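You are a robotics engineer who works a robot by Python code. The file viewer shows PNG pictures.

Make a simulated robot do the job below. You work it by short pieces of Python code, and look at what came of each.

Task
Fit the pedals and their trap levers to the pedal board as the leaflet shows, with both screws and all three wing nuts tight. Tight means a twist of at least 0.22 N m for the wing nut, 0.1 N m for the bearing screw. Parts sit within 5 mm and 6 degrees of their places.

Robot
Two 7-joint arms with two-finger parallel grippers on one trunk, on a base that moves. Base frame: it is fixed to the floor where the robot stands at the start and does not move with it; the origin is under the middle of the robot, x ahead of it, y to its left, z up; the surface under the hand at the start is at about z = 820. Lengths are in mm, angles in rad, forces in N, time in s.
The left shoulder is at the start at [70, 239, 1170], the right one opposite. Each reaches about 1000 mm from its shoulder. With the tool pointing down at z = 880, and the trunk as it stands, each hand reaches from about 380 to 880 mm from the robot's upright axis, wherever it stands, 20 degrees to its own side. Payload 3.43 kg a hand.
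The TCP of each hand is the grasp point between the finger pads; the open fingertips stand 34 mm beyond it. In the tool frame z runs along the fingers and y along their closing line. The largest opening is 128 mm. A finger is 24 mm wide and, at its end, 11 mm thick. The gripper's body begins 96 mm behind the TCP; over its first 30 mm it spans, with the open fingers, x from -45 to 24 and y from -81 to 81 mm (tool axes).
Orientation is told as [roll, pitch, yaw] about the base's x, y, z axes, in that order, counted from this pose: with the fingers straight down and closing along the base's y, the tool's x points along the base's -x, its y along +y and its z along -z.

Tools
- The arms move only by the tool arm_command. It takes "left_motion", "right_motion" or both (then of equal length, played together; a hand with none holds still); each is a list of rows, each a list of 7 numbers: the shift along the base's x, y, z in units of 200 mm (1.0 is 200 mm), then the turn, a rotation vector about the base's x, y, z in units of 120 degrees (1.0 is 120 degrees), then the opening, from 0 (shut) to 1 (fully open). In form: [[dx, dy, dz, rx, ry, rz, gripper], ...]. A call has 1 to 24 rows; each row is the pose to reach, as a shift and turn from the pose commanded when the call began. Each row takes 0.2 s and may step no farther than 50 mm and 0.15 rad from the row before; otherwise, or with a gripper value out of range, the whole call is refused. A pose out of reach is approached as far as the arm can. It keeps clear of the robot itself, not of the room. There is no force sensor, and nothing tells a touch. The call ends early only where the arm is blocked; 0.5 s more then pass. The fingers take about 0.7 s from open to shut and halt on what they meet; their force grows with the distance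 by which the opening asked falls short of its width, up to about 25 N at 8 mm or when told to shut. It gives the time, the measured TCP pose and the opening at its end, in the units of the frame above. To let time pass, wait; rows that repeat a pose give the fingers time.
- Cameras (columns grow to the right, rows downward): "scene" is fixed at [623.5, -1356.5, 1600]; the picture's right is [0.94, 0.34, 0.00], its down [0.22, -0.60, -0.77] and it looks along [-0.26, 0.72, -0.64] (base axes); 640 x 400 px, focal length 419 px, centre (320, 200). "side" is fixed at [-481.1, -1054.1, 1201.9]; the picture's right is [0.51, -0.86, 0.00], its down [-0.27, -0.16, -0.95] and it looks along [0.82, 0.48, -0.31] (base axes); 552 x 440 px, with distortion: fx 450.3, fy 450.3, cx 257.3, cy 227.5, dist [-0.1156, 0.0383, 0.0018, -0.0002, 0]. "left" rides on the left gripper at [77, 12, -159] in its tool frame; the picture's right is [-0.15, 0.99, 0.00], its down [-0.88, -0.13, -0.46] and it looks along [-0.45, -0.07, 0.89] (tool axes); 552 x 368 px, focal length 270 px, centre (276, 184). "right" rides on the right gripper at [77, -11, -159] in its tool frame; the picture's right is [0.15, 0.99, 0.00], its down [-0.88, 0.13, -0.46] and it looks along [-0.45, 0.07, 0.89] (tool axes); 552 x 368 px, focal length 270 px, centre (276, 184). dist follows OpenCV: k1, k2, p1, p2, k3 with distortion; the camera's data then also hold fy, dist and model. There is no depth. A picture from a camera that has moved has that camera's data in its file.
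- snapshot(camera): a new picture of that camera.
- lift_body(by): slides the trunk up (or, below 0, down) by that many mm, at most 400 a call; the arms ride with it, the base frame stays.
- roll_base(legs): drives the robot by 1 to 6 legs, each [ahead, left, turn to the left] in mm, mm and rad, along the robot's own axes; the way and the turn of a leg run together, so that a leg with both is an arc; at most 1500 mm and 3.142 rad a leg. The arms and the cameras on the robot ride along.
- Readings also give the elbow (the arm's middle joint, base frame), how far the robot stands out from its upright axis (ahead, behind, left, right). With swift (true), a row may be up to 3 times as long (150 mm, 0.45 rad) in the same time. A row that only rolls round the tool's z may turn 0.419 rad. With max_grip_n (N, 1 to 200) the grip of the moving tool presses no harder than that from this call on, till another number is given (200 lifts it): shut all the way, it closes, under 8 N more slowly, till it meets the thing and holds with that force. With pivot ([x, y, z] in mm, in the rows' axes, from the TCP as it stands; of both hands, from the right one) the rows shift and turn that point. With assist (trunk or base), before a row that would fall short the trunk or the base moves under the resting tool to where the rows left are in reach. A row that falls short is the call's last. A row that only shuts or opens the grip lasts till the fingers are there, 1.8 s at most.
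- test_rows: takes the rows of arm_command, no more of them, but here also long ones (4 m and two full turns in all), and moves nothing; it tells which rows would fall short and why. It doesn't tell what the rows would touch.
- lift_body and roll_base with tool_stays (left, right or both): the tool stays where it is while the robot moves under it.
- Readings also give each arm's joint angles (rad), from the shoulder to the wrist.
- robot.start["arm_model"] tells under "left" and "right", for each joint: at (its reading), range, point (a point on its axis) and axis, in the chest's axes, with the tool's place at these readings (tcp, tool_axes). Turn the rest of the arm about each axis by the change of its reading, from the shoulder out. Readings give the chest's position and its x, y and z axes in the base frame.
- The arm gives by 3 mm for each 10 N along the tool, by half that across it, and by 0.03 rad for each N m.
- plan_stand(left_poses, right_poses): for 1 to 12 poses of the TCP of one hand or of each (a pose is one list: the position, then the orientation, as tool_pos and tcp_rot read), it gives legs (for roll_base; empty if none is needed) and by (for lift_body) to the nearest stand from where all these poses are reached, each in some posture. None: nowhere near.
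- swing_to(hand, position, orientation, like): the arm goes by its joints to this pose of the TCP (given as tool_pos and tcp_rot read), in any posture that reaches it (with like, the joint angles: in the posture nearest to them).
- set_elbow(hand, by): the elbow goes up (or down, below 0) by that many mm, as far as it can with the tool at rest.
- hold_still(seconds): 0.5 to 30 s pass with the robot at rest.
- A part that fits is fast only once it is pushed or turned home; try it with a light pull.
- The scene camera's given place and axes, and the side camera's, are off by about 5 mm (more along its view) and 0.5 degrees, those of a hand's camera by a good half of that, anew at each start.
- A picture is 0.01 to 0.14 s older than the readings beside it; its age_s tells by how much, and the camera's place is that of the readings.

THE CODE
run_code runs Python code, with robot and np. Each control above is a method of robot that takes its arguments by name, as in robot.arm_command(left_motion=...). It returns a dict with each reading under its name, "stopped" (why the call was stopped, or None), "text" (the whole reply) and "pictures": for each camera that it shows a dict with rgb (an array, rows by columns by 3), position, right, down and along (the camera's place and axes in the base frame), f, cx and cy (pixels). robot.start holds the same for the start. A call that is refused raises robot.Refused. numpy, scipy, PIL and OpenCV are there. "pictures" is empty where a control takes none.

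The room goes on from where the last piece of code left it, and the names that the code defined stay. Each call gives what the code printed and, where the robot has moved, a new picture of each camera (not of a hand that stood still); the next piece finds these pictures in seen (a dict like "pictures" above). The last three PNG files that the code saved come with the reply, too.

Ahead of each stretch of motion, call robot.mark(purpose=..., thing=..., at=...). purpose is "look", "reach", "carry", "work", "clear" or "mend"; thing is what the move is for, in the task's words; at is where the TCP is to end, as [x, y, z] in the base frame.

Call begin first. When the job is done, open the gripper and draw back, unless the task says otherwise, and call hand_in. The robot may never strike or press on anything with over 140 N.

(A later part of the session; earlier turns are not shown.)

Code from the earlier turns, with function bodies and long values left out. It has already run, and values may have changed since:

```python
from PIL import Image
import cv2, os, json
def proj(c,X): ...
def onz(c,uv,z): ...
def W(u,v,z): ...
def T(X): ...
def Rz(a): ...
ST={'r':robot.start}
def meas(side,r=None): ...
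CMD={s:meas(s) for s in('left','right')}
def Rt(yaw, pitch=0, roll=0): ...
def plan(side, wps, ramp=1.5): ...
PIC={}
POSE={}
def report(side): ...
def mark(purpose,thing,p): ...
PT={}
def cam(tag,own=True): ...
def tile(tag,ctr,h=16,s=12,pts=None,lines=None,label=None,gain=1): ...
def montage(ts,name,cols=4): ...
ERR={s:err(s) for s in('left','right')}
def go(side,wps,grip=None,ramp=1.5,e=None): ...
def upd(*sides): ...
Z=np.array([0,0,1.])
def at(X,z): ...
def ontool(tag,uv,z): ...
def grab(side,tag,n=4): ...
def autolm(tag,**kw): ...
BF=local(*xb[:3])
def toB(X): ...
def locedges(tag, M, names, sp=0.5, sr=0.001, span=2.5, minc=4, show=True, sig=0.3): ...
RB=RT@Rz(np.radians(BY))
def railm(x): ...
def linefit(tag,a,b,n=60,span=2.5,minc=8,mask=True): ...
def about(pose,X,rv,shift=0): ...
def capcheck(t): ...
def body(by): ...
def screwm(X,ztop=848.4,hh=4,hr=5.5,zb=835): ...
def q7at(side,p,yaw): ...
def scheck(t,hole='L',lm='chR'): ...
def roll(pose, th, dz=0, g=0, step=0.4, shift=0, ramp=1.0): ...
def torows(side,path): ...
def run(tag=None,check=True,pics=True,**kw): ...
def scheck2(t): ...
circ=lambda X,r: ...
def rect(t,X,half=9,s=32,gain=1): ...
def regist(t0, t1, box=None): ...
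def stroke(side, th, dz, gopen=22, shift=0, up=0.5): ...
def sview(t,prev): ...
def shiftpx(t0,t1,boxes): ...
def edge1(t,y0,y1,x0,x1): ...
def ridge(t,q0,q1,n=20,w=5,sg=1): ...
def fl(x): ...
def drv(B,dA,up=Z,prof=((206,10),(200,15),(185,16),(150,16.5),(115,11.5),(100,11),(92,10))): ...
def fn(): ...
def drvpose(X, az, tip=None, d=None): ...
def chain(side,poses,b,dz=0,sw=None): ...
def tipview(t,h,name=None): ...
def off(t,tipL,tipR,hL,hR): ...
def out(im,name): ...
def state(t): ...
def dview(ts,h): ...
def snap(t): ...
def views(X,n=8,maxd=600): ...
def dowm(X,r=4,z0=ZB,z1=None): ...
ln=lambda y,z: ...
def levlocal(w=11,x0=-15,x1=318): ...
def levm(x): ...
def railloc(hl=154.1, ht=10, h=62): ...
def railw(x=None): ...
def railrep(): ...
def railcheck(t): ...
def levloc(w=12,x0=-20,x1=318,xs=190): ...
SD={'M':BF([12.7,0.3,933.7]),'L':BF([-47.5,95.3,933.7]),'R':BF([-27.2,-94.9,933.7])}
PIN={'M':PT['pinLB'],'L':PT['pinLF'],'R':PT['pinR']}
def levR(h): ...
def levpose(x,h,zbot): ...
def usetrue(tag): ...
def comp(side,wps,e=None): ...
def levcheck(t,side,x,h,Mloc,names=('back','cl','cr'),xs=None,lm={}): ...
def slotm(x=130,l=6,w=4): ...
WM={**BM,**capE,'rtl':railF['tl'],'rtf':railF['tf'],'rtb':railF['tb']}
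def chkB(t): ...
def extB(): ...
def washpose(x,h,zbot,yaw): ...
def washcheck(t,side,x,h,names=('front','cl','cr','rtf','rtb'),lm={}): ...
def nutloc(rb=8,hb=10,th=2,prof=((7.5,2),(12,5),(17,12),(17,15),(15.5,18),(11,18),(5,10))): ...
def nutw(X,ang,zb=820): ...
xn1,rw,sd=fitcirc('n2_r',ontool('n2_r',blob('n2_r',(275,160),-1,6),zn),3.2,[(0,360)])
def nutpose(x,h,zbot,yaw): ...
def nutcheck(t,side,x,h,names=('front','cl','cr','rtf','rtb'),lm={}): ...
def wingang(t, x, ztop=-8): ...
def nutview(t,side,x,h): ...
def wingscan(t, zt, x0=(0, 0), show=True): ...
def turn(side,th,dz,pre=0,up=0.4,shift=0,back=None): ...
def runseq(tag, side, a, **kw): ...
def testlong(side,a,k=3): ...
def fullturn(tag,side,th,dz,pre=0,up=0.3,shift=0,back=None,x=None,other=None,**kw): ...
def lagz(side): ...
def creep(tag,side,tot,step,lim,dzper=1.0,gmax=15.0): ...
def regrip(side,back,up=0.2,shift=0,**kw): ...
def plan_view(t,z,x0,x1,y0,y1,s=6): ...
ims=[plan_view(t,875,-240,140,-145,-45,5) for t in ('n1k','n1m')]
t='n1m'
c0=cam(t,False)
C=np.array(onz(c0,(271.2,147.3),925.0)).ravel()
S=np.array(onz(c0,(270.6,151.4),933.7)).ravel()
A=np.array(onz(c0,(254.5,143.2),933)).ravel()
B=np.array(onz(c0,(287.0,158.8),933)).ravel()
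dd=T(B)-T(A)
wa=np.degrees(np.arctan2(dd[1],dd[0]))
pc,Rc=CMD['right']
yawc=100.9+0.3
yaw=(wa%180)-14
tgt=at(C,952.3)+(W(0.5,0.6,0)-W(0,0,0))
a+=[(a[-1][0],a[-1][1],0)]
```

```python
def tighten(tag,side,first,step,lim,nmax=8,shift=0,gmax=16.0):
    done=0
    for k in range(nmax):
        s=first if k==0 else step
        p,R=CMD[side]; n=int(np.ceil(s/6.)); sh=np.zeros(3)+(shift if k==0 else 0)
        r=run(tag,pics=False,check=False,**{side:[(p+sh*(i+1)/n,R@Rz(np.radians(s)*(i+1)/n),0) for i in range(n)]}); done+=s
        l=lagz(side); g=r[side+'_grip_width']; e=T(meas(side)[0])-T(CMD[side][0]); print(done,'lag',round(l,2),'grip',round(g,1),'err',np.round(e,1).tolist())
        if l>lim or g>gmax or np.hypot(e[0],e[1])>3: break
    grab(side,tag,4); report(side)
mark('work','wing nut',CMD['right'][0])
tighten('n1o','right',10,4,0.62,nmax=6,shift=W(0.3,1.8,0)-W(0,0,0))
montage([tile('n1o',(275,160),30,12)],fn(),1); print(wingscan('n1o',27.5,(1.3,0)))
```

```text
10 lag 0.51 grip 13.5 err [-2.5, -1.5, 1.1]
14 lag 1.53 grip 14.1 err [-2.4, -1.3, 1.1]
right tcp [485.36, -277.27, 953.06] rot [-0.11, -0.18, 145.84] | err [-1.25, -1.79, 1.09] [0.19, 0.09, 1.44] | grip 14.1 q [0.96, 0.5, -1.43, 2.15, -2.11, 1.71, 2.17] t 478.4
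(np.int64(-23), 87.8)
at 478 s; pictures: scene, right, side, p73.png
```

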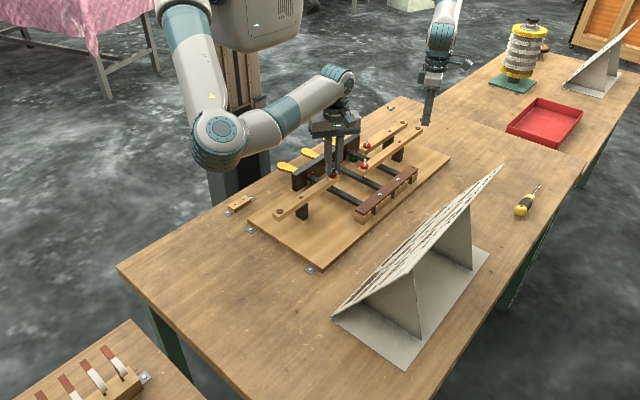

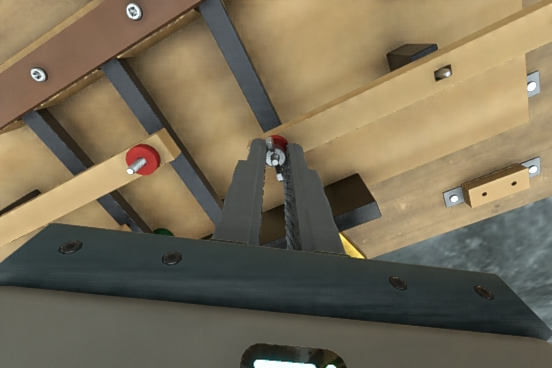

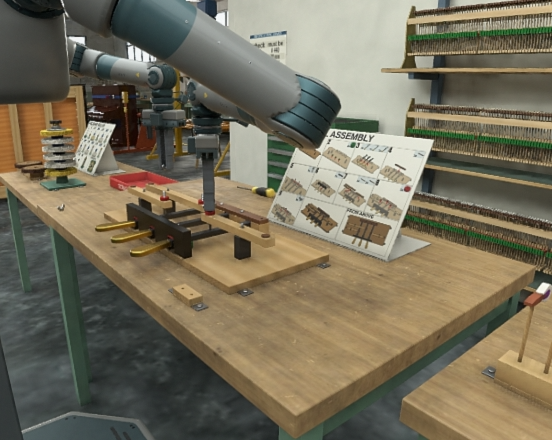

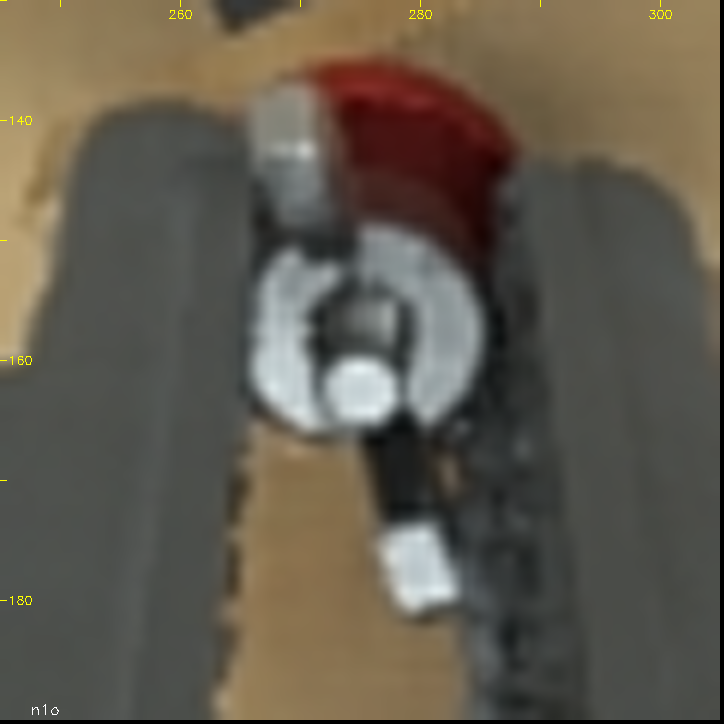

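```python
p,R=CMD['right']; d=W(0,1.0,0)-W(0,0,0)
mark('mend','pedal',p+d)
run('n1p',right=[(p+d*.5,R@Rz(-np.radians(3.0)),0),(p+d,R@Rz(-np.radians(3.0)),0)],check=False)
t='n1p'; grab('right',t,8); autolm(t); locedges(t,WM,['front','back','cl','cr','rtf','rtb','right'],minc=3); c=cam(t)
print(toB(np.array(onz(c,(275.0,162.6),933.7)).ravel()))
ts=[tile(t,(275,160),24,12,pts=proj(c,[SD['R']]))]+[tile(t,proj(c,[X])[0],24,12,pts=proj(c,[X])) for X in (SD['M'],PT['sR'],PIN['R'])]
montage(ts,fn(),4)
```

```text
right tcp [484.87, -276.46, 952.79] rot [-0.22, -0.26, 147.69] | err [-1.75, -1.98, 0.83] [0.32, 0.1, 0.29] | grip 13.3 q [0.96, 0.5, -1.44, 2.15, -2.11, 1.7, 2.14] t 479.1
n1p dp [0.01, -0.4, -0.55] [0.01, -0.01, -0.13] front(31)-0.17 back(18)-0.13 cl(64)0.04 cr(30)0.09 rtf(4)-0.33 rtb(5)0.50 right(19)-0.03 {}
[-26.2 -96.6 933.7]
at 479 s; pictures: scene, side, p74.png
```

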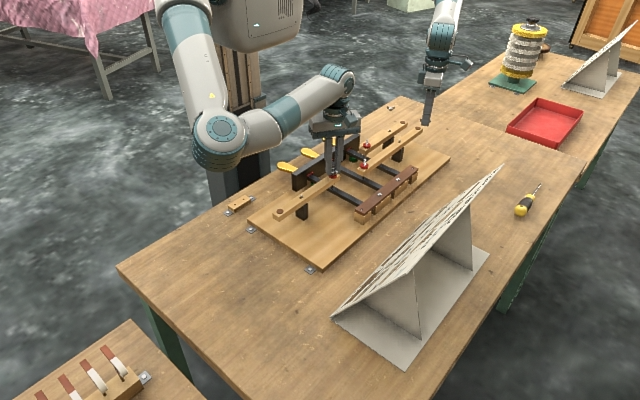

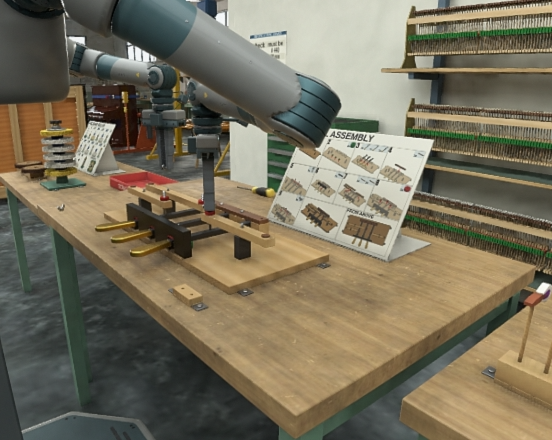

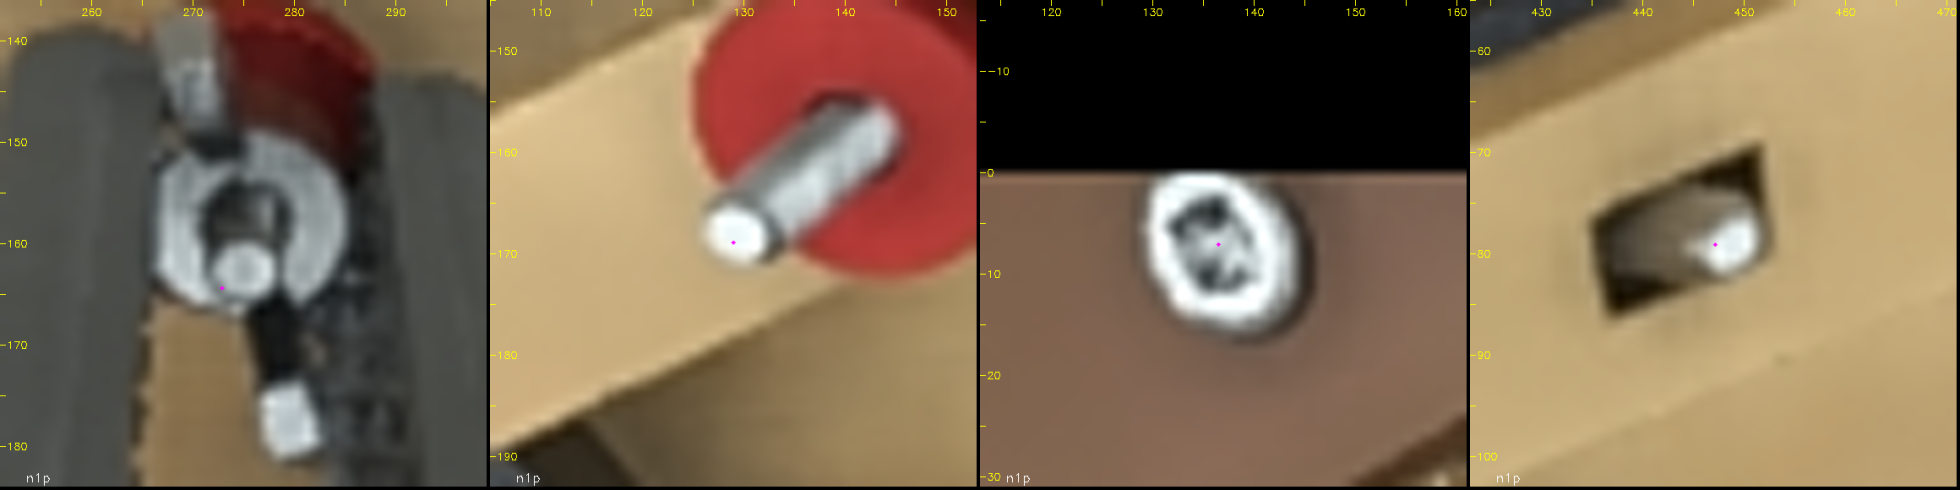

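```python
p,R=CMD['right']; V=W(0,1,0)-W(0,0,0)
run('x',pics=False,check=False,right=[(p+1.2*V,R,0),(p+1.2*V,R,0),(p+1.2*V,R,0),(p-0.5*V,R,40)])
xn2=np.array([-0.7,0.1,27.3])
ERR['right']=(np.zeros(3),np.eye(3)); p,R=CMD['right']
pe=W(475,-560,1020)
mark('clear','wing nut',pe)
Rg=plan('right',[dict(p=p+50*Z,v=30,b=18),dict(p=pe,b=0)])
upd('left')
pl,Rl=nutpose(xn2,'M',937.0,245)
print(q7at('left',pl,245)[0])
L=[(CMD['left'][0],CMD['left'][1],0)]*3+go('left',[dict(p=pl+12*Z+15*V,R=Rl,b=15),dict(p=pl,v=10)])
run('n2d',left=L,right=Rg)
t1=nutcheck('n2d_l','left',xn2,'M',names=('front','back','left','right','cl','cr','rtf','rtb'))
t='n2d_l'; c=cam(t); wc=at(SD['M'],916.3)
t2=tile(t,proj(c,[wc])[0],30,12,lines=[proj(c,np.array(circ(wc,12))),proj(c,np.array(circ(wc-8*Z,12)))],gain=1.3)
montage([t1,t2],fn(),2)
```

```text
[ 1.4  0.3 -1.8  2.  -1.9  1.4  2.8]
left tcp [523.18, -178.74, 973.34] rot [-0.03, -0.06, -115.07] | err [-1.8, 0.36, 0.4] [-0.06, 0.05, -0.28] | grip 14.1 q [1.14, 0.36, -1.55, 1.99, -2.0, 1.61, 2.75] t 484.3
right tcp [473.92, -560.04, 1020.85] rot [-0.13, -0.23, 147.27] | err [-1.08, -0.04, 0.85] [0.23, 0.12, -0.13] | grip 39.6 q [0.97, 1.24, -1.27, 2.31, -1.89, 1.5, 1.62] t 484.3
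n2d_l dp [0.58, -0.56, 0.2] [0.0, 0.03, -0.12] front(17)-0.00 back(54)-0.21 cl(65)-0.09 cr(65)-0.04 rtf(61)-0.51 rtb(54)0.45 {}
bottom [12.22, 0.45, 936.62] off [-0.48, 0.15] err [-1.2  0.4 -0. ]
at 484 s; pictures: scene, right, left, side, p75.png
```

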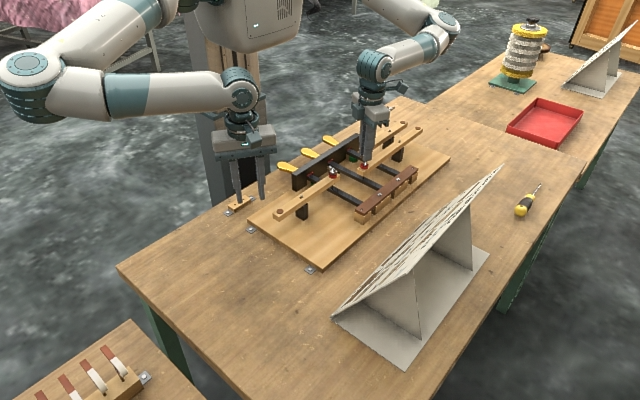

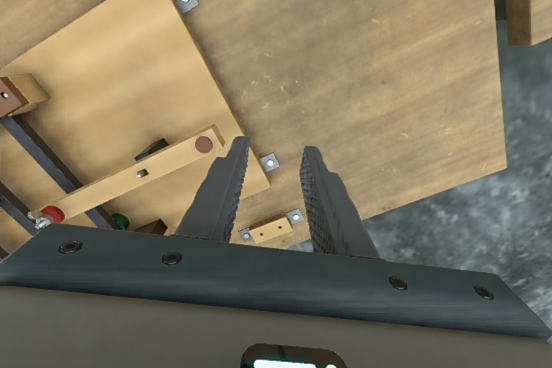

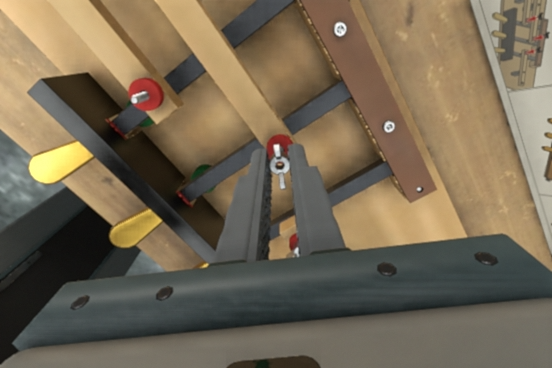

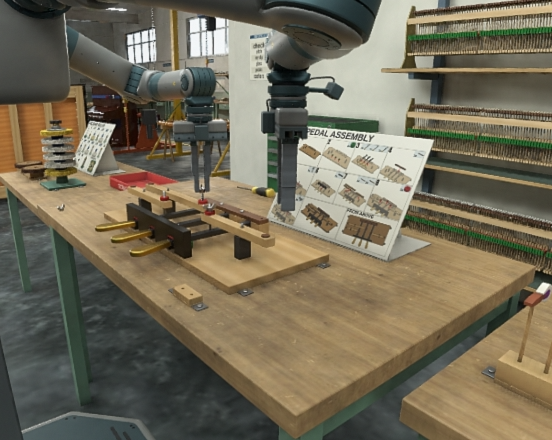

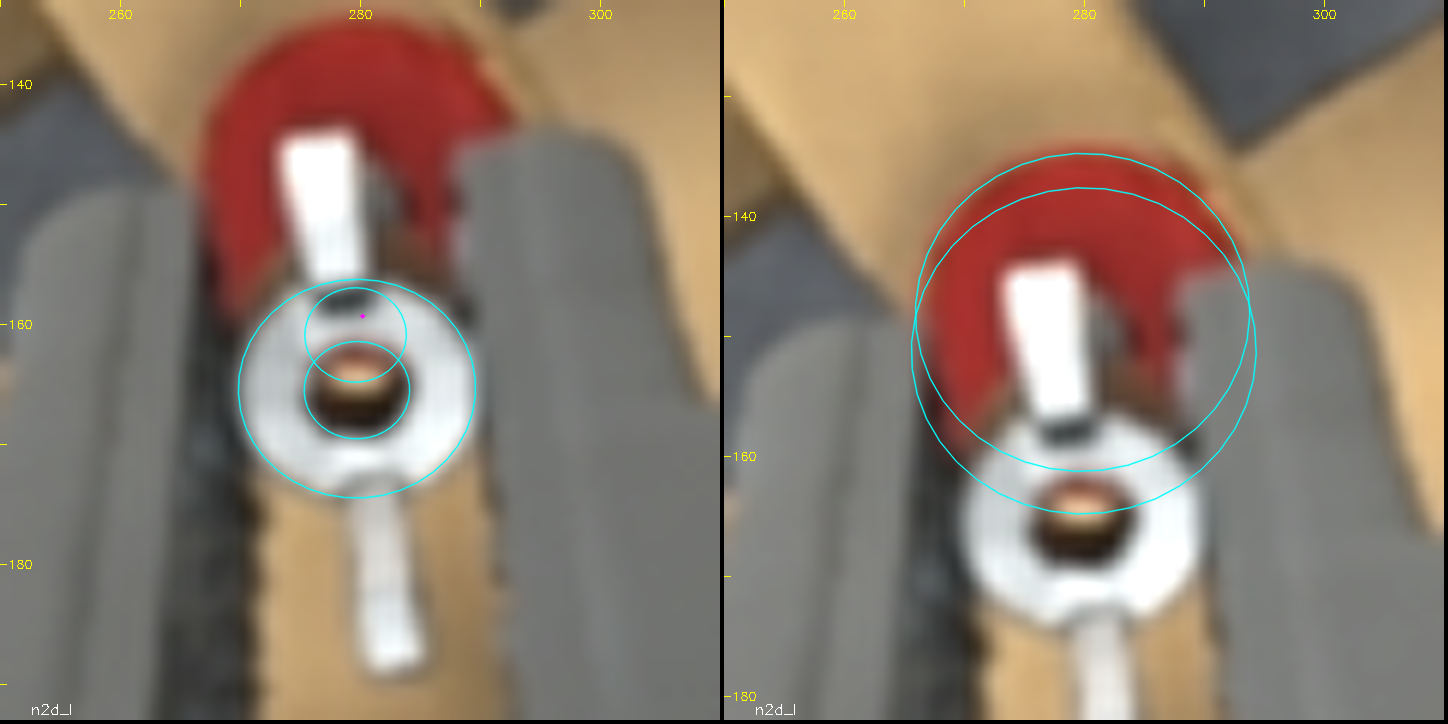

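```python
p,R=CMD['left']; d=BF([0.5,0.1,0])-BF([0,0,0])
mark('carry','wing nut',p+d-16*Z)
run('n2e',left=plan('left',[dict(p=p+d-0.7*Z,v=3,b=.3),dict(p=p+d-9*Z,v=2.5)]))
t1=nutcheck('n2e','left',xn2,'M',names=('front','back','left','right','cl','cr','rtf','rtb'))
montage([t1],fn(),1)
```

```text
left tcp [522.97, -178.26, 964.99] rot [-0.01, -0.05, -115.08] | err [-2.51, 0.73, 1.04] [-0.06, 0.03, -0.29] | grip 14.1 q [1.13, 0.36, -1.56, 1.98, -2.01, 1.6, 2.74] t 486.0
n2e dp [0.83, -0.63, 0.11] [-0.0, 0.01, -0.08] front(15)-0.05 back(53)-0.17 cl(59)-0.18 cr(64)0.04 rtf(59)-0.47 rtb(57)0.51 {}
bottom [12.32, 0.87, 928.3] off [-0.38, 0.57] err [-1.6  0.7  0.6]
at 486 s; pictures: scene, left, side, p76.png
```

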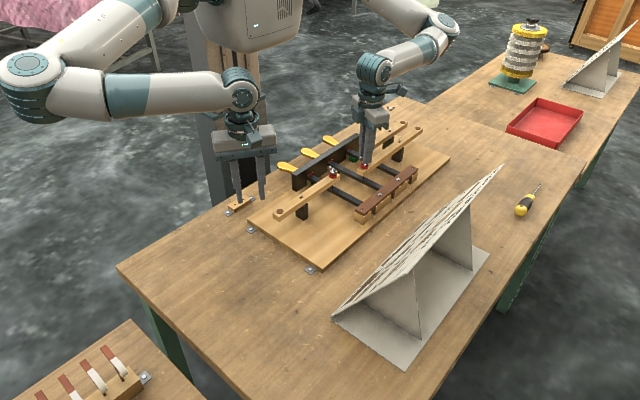

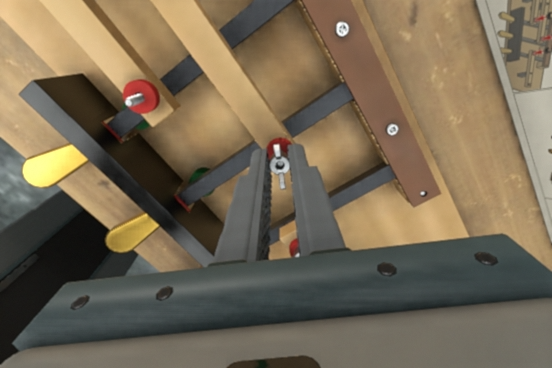

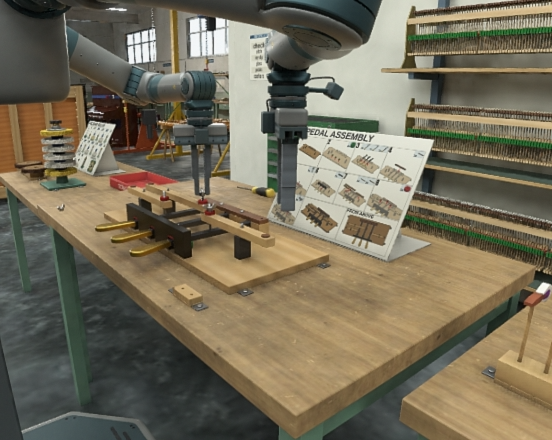

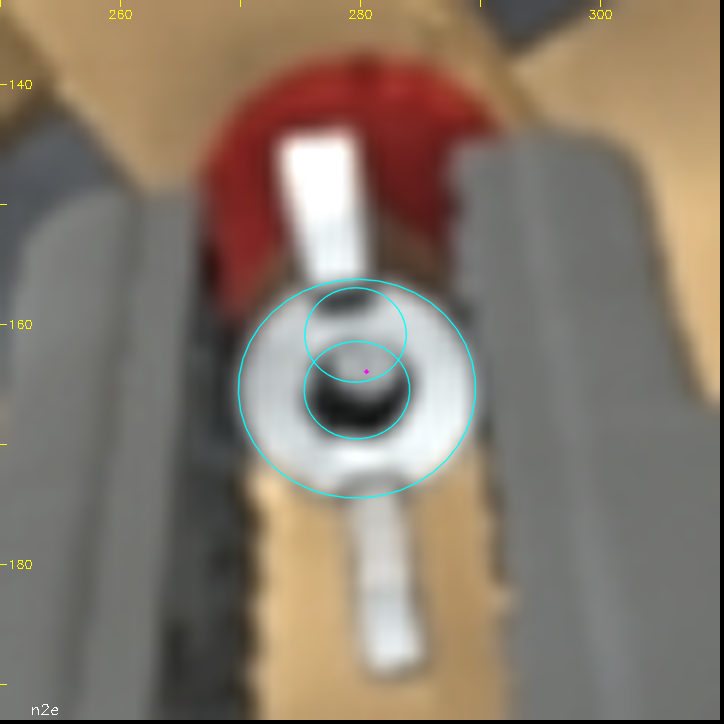

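```python
p,R=CMD['left']
a=plan('left',[dict(p=p-8.3*Z,v=3.5)])
mark('work','wing nut',p-9.3*Z)
a+=roll(a[-1][:2],np.radians(340),dz=0.9,g=0,shift=W(-0.4,-0.7,0)-W(0,0,0))
run('n2f',left=a)
montage([nutview('n2f','left',xn2,'M')],fn(),1); print(wingscan('n2f',27.3)); print(T(np.array(ST['r']['left_elbow'])))
```

```text
left tcp [523.91, -177.84, 954.74] rot [0.03, 0.08, -94.89] | err [-1.17, 1.86, -0.01] [0.05, -0.03, -0.1] | grip 13.6 q [1.66, 0.18, -2.22, 1.97, -1.77, 0.96, -2.97] t 490.6
(np.int64(-21), 101.6)
[ 558.1   94.1 1391.7]
at 491 s; pictures: scene, left, side, p77.png
```

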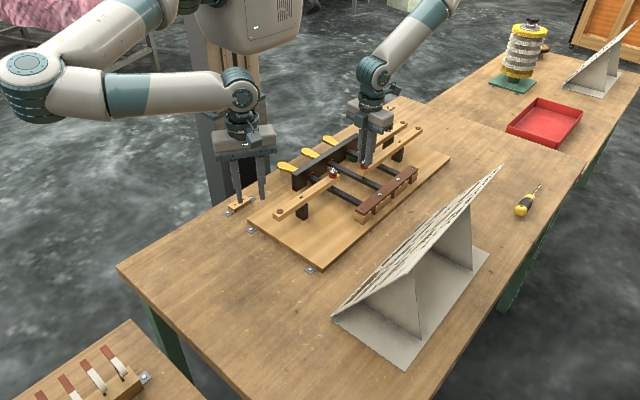

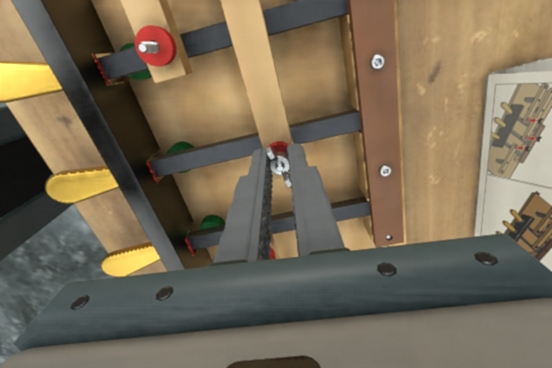

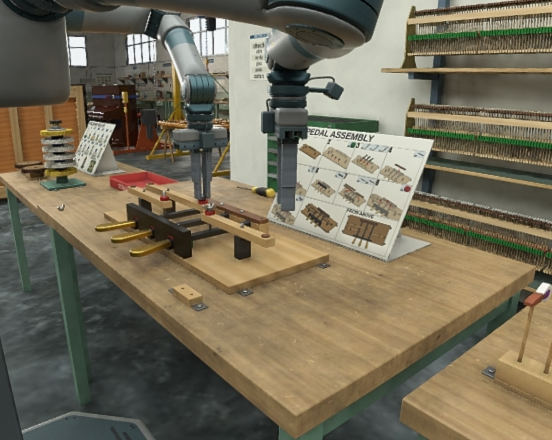

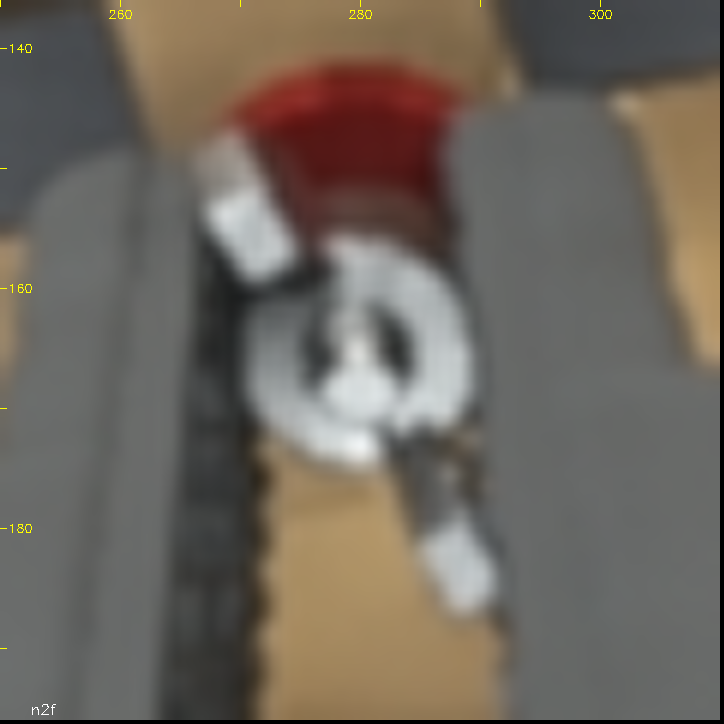

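```python
fullturn('n2g','left',2*np.pi,1.0,up=0.4,shift=W(-0.4,-0.4,0)-W(0,0,0))
t1=nutview('n2g','left',xn2,'M'); print(wingscan('n2g',27.3))
assert lagz('left')<0.25 and ST['r']['left_grip_width']<14
fullturn('n2i','left',2*np.pi,1.0,up=0.2)
montage([t1,nutview('n2i','left',xn2,'M')],fn(),2); print(wingscan('n2i',27.3))
```

```text
regrip 13.6 [0.98, 0.34, -1.38, 1.98, -2.1, 1.76, 3.02]
left tcp [523.32, -180.05, 955.15] rot [-0.07, 0.2, -94.71] | err [-1.36, 0.05, 1.0] [0.19, 0.06, 0.08] | grip 13.5 q [1.58, 0.23, -2.13, 1.97, -1.8, 1.06, -3.0] t 500.7
(np.int64(-21), 105.6)
regrip 13.6 [0.97, 0.34, -1.38, 1.97, -2.11, 1.75, 3.01]
left tcp [524.42, -179.49, 952.95] rot [-0.08, -0.02, -94.7] | err [-0.26, 0.6, -0.4] [-0.03, 0.08, 0.1] | grip 13.5 q [1.58, 0.23, -2.13, 1.97, -1.8, 1.05, -3.0] t 511.2
(np.int64(-21), 105.6)
at 511 s; pictures: scene, side, p78.png
```

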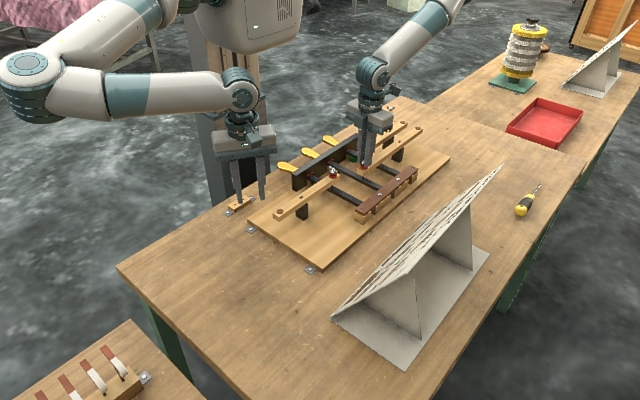

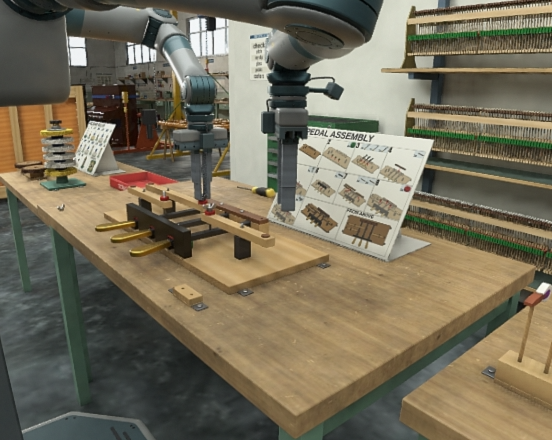

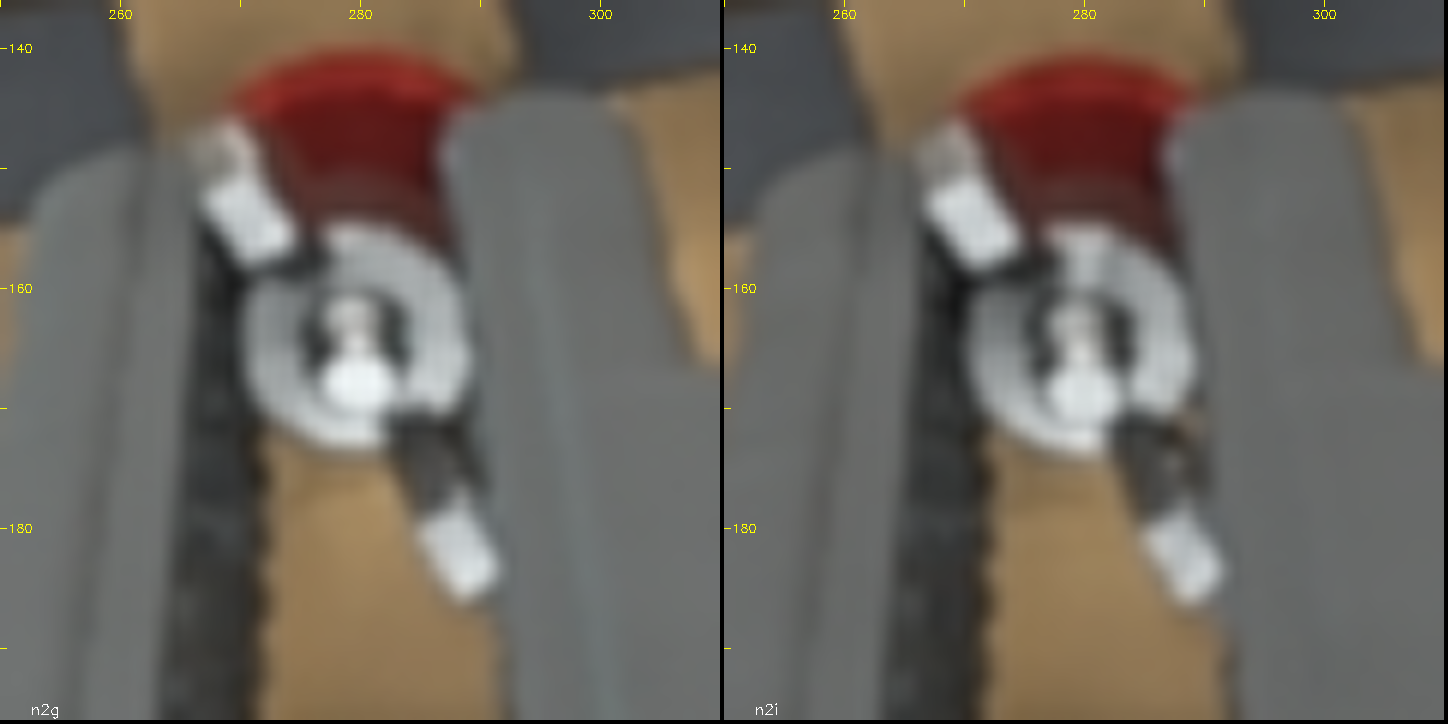

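```python
def creep2(tag,side,steps,lim=0.27,dg=0.45):
    done=0; g0=ST['r'][side+'_grip_width']; hit=False
    for s in steps:
        r=run(tag,pics=False,check=False,**{side:roll(CMD[side],np.radians(s),dz=s/360,g=0)}); done+=s
        l=lagz(side); g=r[side+'_grip_width']; e=T(meas(side)[0])-T(CMD[side][0]); print(done,'lag',round(l,2),'grip',round(g,1),'err',np.round(e,1).tolist(),'q7',round(r[side+'_joint angles'][6],2))
        if l>lim or g>g0+dg: hit=True; break
    grab(side,tag,8); report(side); return hit
regrip('left',360,up=0.4,max_grip_n=200)
hit=creep2('n2j','left',[135,45,45,45,45,45])
montage([tile('n2j',(280,165),30,12)],fn(),1); print(wingscan('n2j',27.3))
```

```text
regrip 13.2 0.08 [0.98, 0.34, -1.39, 1.97, -2.11, 1.75, 3.02]
135 lag -0.26 grip 13.1 err [-0.8, 0.6, 1.2] q7 0.8
180 lag -0.01 grip 13.1 err [-1.4, 0.5, 1.3] q7 0.05
225 lag 0.01 grip 13.1 err [-2.6, 1.3, 0.7] q7 -0.71
270 lag 0.03 grip 13.1 err [-2.5, 1.4, 0.7] q7 -1.47
315 lag -0.0 grip 13.1 err [-2.1, 1.4, 0.7] q7 -2.23
360 lag 0.14 grip 13.1 err [-1.2, 0.4, 1.2] q7 -2.99
left tcp [524.2, -179.22, 954.04] rot [0.1, 0.2, -94.67] | err [-0.48, 0.88, 1.29] [0.18, -0.12, 0.12] | grip 13.1 q [1.59, 0.22, -2.14, 1.97, -1.8, 1.04, -2.99] t 524.1
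(np.int64(-20), 106.3)
at 524 s; pictures: scene, side, p79.png
```

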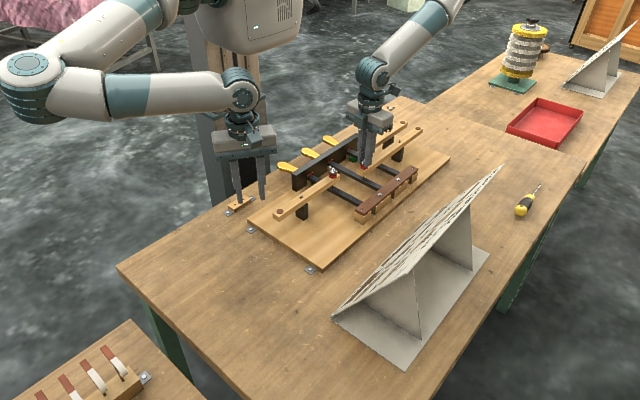

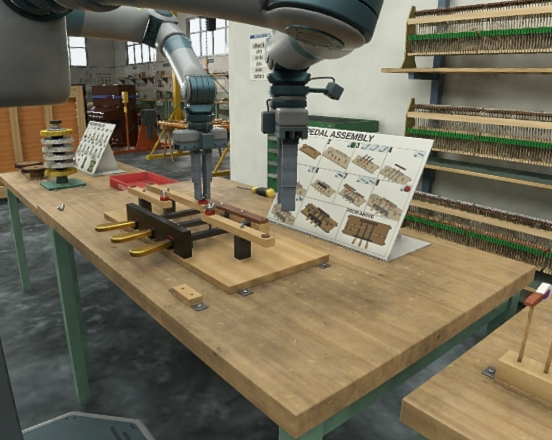

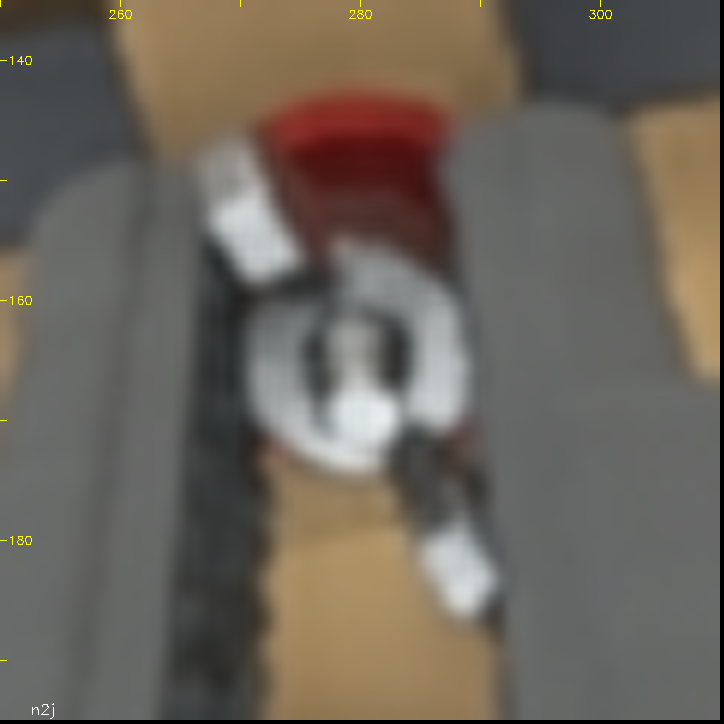

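```python
regrip('left',180,up=0.1,shift=W(0,0.2,0)-W(0,0,0))
hit=creep2('n2k','left',[45,45,45,45])
montage([tile('n2k',(280,165),30,12)],fn(),1); print(wingscan('n2k',27.3))
```

```text
regrip 13.1 0.1 [1.34, 0.33, -1.83, 1.97, -1.91, 1.36, 0.05]
45 lag 0.07 grip 13.3 err [-0.8, 0.1, 1.5] q7 -0.7
90 lag -0.02 grip 13.3 err [-0.6, 0.5, 1.2] q7 -1.46
135 lag 0.23 grip 13.4 err [-0.9, 0.0, 1.2] q7 -2.22
180 lag 0.88 grip 13.6 err [-2.0, 0.2, 1.0] q7 -2.98
left tcp [523.62, -179.61, 953.12] rot [-0.12, -0.42, -93.86] | err [-1.06, 0.29, 0.77] [-0.43, 0.15, 0.93] | grip 13.6 q [1.59, 0.23, -2.14, 1.97, -1.8, 1.04, -2.98] t 533.0
(np.int64(-20), 60.3)
at 533 s; pictures: scene, side, p80.png
```

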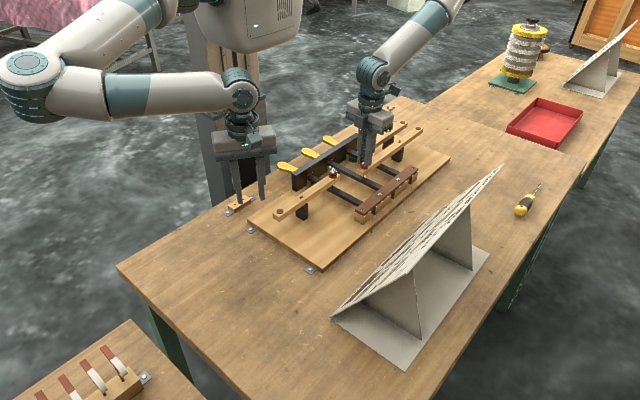

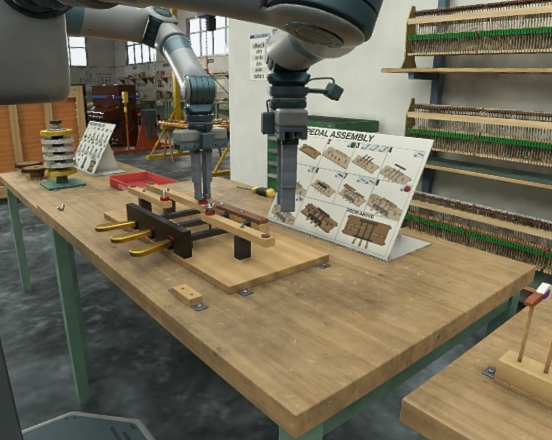

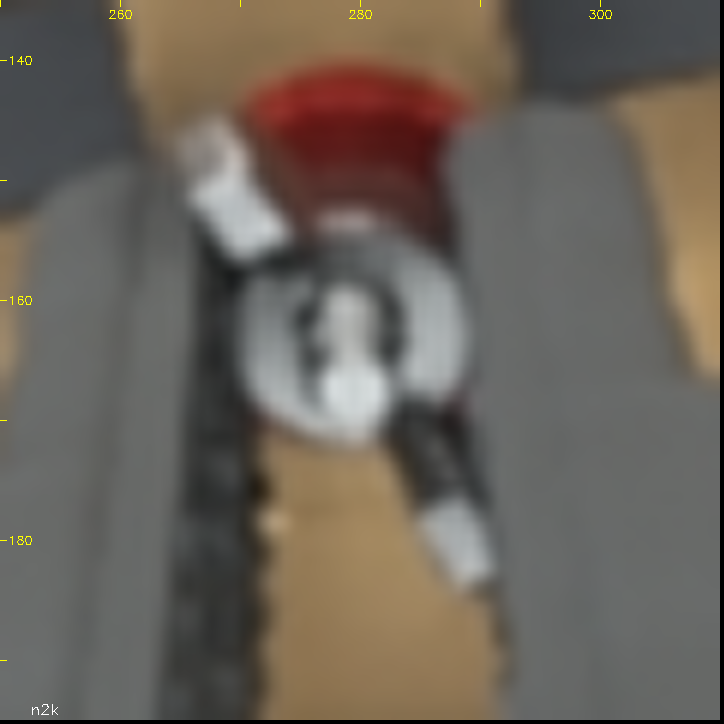

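```python
ts=[]
for t in ('n2c','hB_l'):
    c=cam(t,False); q=proj(c,[PT['N3']])[0]; ts.append(tile(t,q,18,18,pts=[q]))
montage(ts,fn(),2); print(T(PT['N3']))
```

```text
[287.2 322.4 829.2]
at 533 s; pictures: p81.png
```

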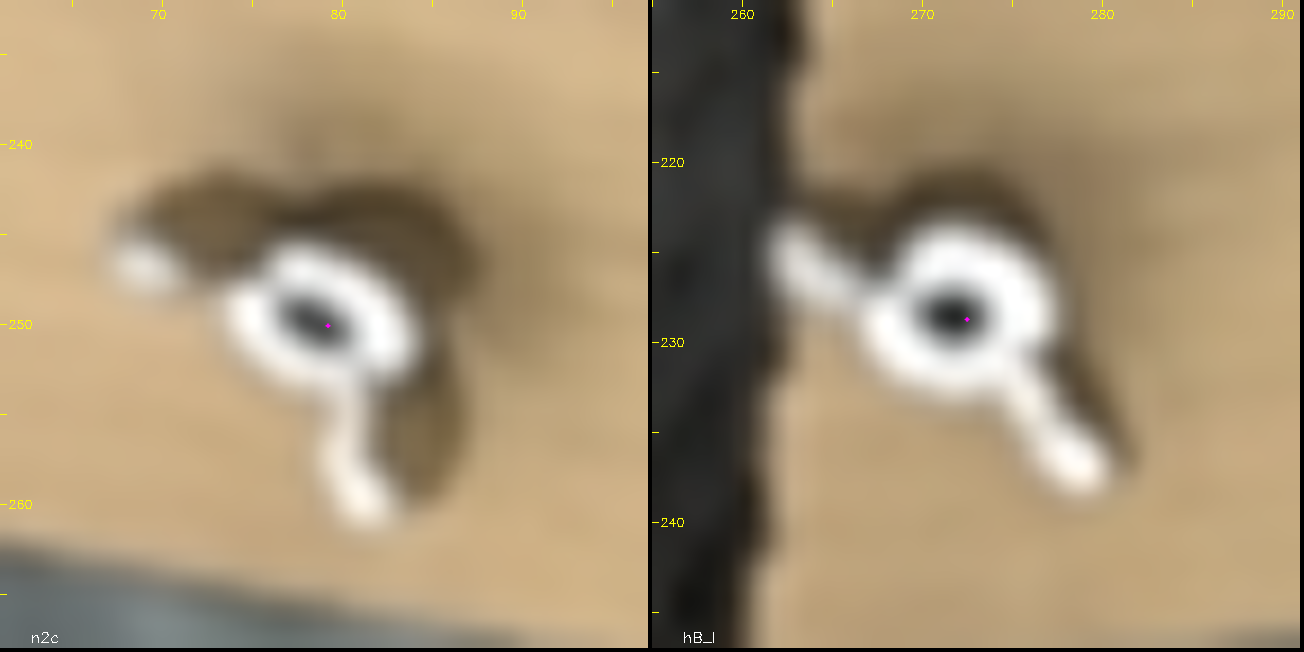

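```python
for t,a,b,m in (('n2c',(69.3,246.8),(81.2,259.6),(78.6,249.8)),('hB_l',(262.9,225.5),(278.6,236.6),(271.7,228.4))):
    c=cam(t,False); A=T(np.array(onz(c,a,837)).ravel()); B=T(np.array(onz(c,b,837)).ravel()); d=B-A
    print(t,np.degrees(np.arctan2(d[1],d[0]))%180,np.linalg.norm(d),(A+B)/2,T(np.array(onz(c,m,829.2)).ravel()))
print(T(np.array(ST['r']['chest position'])))
for yaw in (-135,-45,45,135): print(yaw,np.round(q7at('left',W(287,322,880),yaw)[0],2))
```

```text
n2c 37.88198723858284 26.088476950596935 [287.7 323.  837. ] [287.5 323.3 829.2]
hB_l 40.13048004542705 28.726646279753066 [289.2 324.3 837. ] [288.  323.4 829.2]
[  65.4 -201.5 1377.7]
-135 [ 1.7  1.8 -2.6  2.2 -2.2  0.9 -4.9]
-45 [ 1.7  1.8 -2.6  2.2 -2.2  0.9 -3.3]
45 [ 1.7  1.8 -2.6  2.2 -2.2  0.9 -1.7]
135 [ 1.7  1.8 -2.6  2.2 -2.2  0.9 -6.5]
at 533 s; pictures: none, as the robot has not moved
```

```python
PT['N3']=W(287.8,323.3,829.2)
p,R=CMD['left']; R1=R@Rz(-np.radians(1.5))
mark('clear','wing nut',p+50*Z)
run('x',pics=False,check=False,left=[(p,R1,0),(p,R1,34)],max_grip_n=12)
ERR['left']=(W(-1.0,0.4,0.8)-W(0,0,0),np.eye(3))
pn=at(PT['N3'],895)
mark('reach','wing nut',pn)
L=go('left',[dict(p=p+48*Z+ERR['left'][0],R=R1,v=30,b=15),dict(p=W(460,160,998),R=Rt(-5),g=30,b=120),dict(p=at(pn,935)+(W(20,-20,0)-W(0,0,0)),R=Rt(36),b=30),dict(p=pn,R=Rt(39),v=30)])
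print(len(L))
run('n3h',left=L)
grab('left','n3h',8); c2=cam('n3h',False); N=nutw(PT['N3'],39)
montage([tile('n3h',proj(c2,[PT['N3']])[0],24,15,lines=[proj(c2,v) for v in N.values()])],fn(),1)
```

```text
21
left tcp [285.41, 324.27, 895.47] rot [0.0, -0.05, 38.81] | err [-3.39, 1.37, 1.27] [0.03, -0.03, -0.19] | grip 30.7 q [1.33, 1.72, -2.25, 2.22, -2.22, 0.86, -1.72] t 538.6
at 539 s; pictures: scene, left, side, p82.png
```

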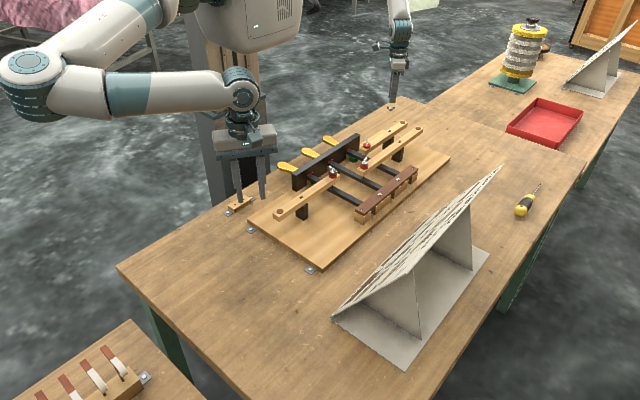

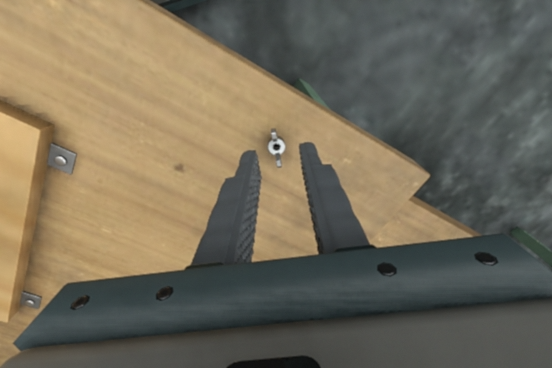

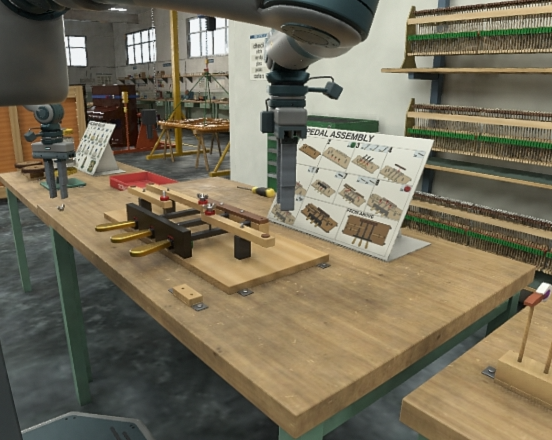

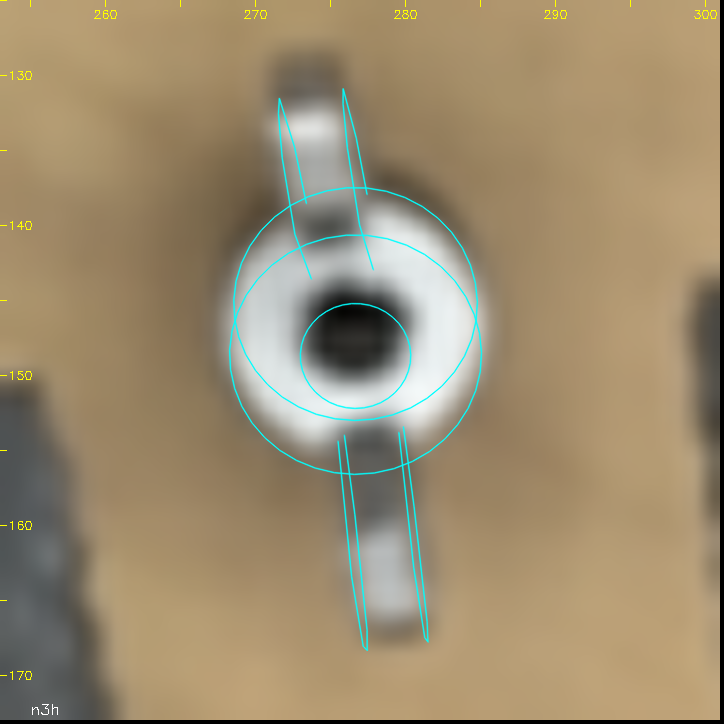

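```python
X3=np.array(onz(cam('n3h',False),(276.6,147.0),829.2)).reshape(3); print(T(X3)); PT['N3']=X3
pl=at(X3,856.6); upd('left')
mark('reach','wing nut',pl)
L=go('left',[dict(p=pl+6*Z,R=Rt(39),v=18,b=3),dict(p=pl,v=8)],grip=0)
run('n3a',left=L,max_grip_n=12)
assert 13<ST['r']['left_grip_width']<15
grab('left','n3a',8)
montage([tile('n3a',(280,165),30,12)],fn(),1); print(wingscan('n3a',27.3))
print(np.round(q7at('left',at(SD['L'],973),245)[0],2),np.round(q7at('left',at(SD['L'],973),200)[0],2),T(SD['L']))
```

```text
[286.4 322.4 829.2]
left tcp [288.92, 320.73, 856.83] rot [0.08, 0.23, 39.44] | err [-0.88, -0.28, 1.5] [-0.05, 0.2, 0.24] | grip 14.4 q [1.28, 1.61, -2.32, 2.15, -2.31, 0.76, -1.59] t 542.1
(np.int64(0), 54.1)
[ 1.9  0.2 -2.5  2.3 -2.   0.7 -3.1] [ 1.9  0.2 -2.5  2.3 -2.   0.7  2.4] [462.7 -85.3 933.7]
at 542 s; pictures: scene, left, side, p83.png
```

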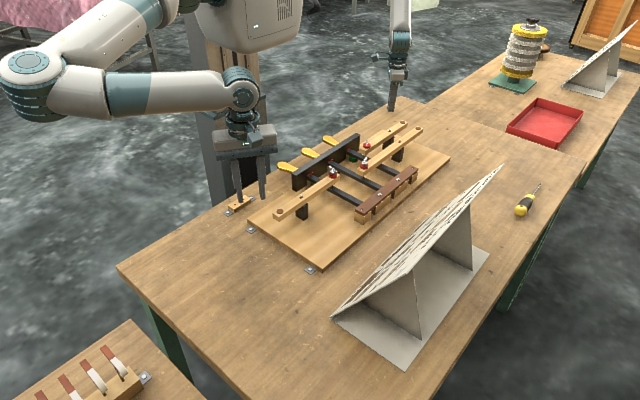

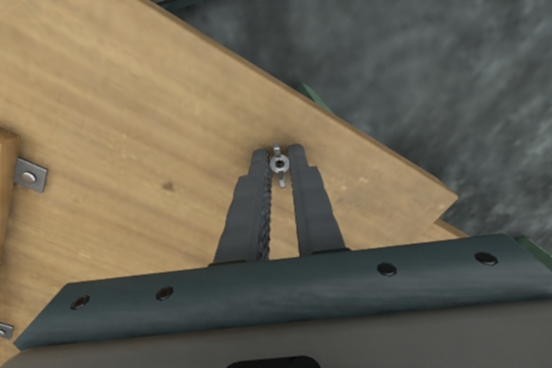

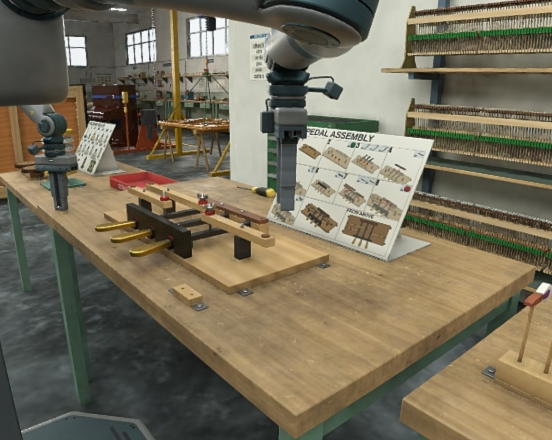

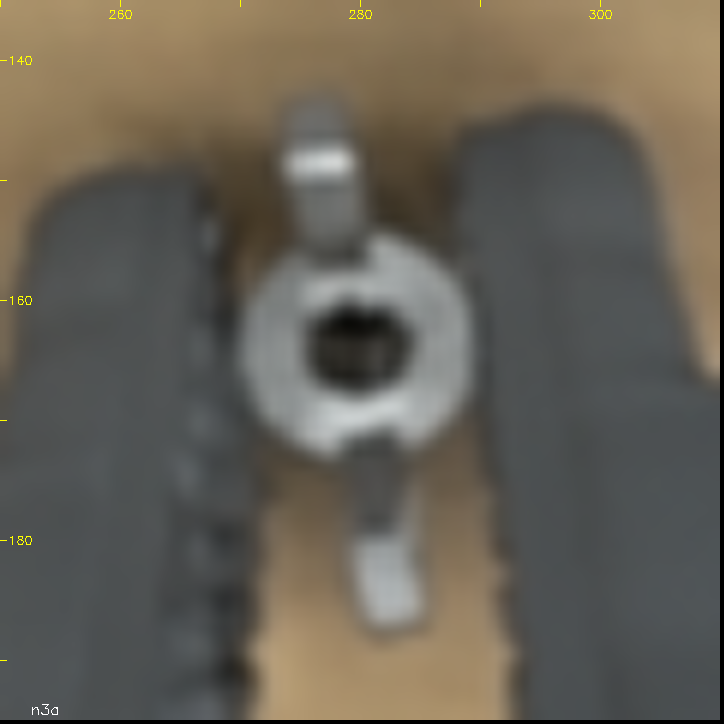

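```python
xn3=np.array(ontool('n3a',(279.7,164.0),27.6)).ravel(); print(xn3)
ERR['left']=(W(-1.4,0.4,0.8)-W(0,0,0),np.eye(3))
pl,Rl=nutpose(xn3,'L',937.0,215); p=POSE['left'][0]
mark('carry','wing nut',pl-18*Z)
L=go('left',[dict(p=p+40*Z,R=Rt(42),v=25,b=20),dict(p=W(375,270,975),R=Rt(88),b=60),dict(p=W(475,130,995),R=Rt(145),b=100),dict(p=pl+14*Z+15*V,R=Rl,b=15),dict(p=pl,v=10)])
print(len(L))
run('n3b',left=L)
t1=nutcheck('n3b','left',xn3,'L',names=('front','back','left','right','cl','cr','rtf','rtb'))
t='n3b'; c=cam(t); wc=at(SD['L'],915.5)
t2=tile(t,proj(c,[wc])[0],30,12,lines=[proj(c,np.array(circ(wc,12))),proj(c,np.array(circ(wc-7*Z,12)))],gain=1.3)
t3=tile(t,proj(c,[PT['sL']])[0],15,24,pts=proj(c,[PT['sL']]))
montage([t1,t2,t3],fn(),3)
```

```text
[ 0.4  0.2 27.6]
27
left tcp [463.08, -85.37, 973.99] rot [-0.05, -0.09, -144.87] | err [-0.55, 0.38, 1.19] [-0.01, 0.1, 0.13] | grip 14.4 q [1.19, 0.59, -1.67, 2.28, -2.02, 1.54, 2.32] t 549.6
n3b dp [0.79, 0.07, 0.54] [0.08, -0.02, -0.08] front(31)0.05 back(14)-0.24 left(12)0.01 cl(56)0.14 cr(24)0.10 rtf(12)-0.13 rtb(8)-0.15 {}
bottom [-46.84, 94.22, 937.05] off [0.66, -1.08] err [-0.6 -0.6  0.9]
at 550 s; pictures: scene, left, side, p84.png
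```

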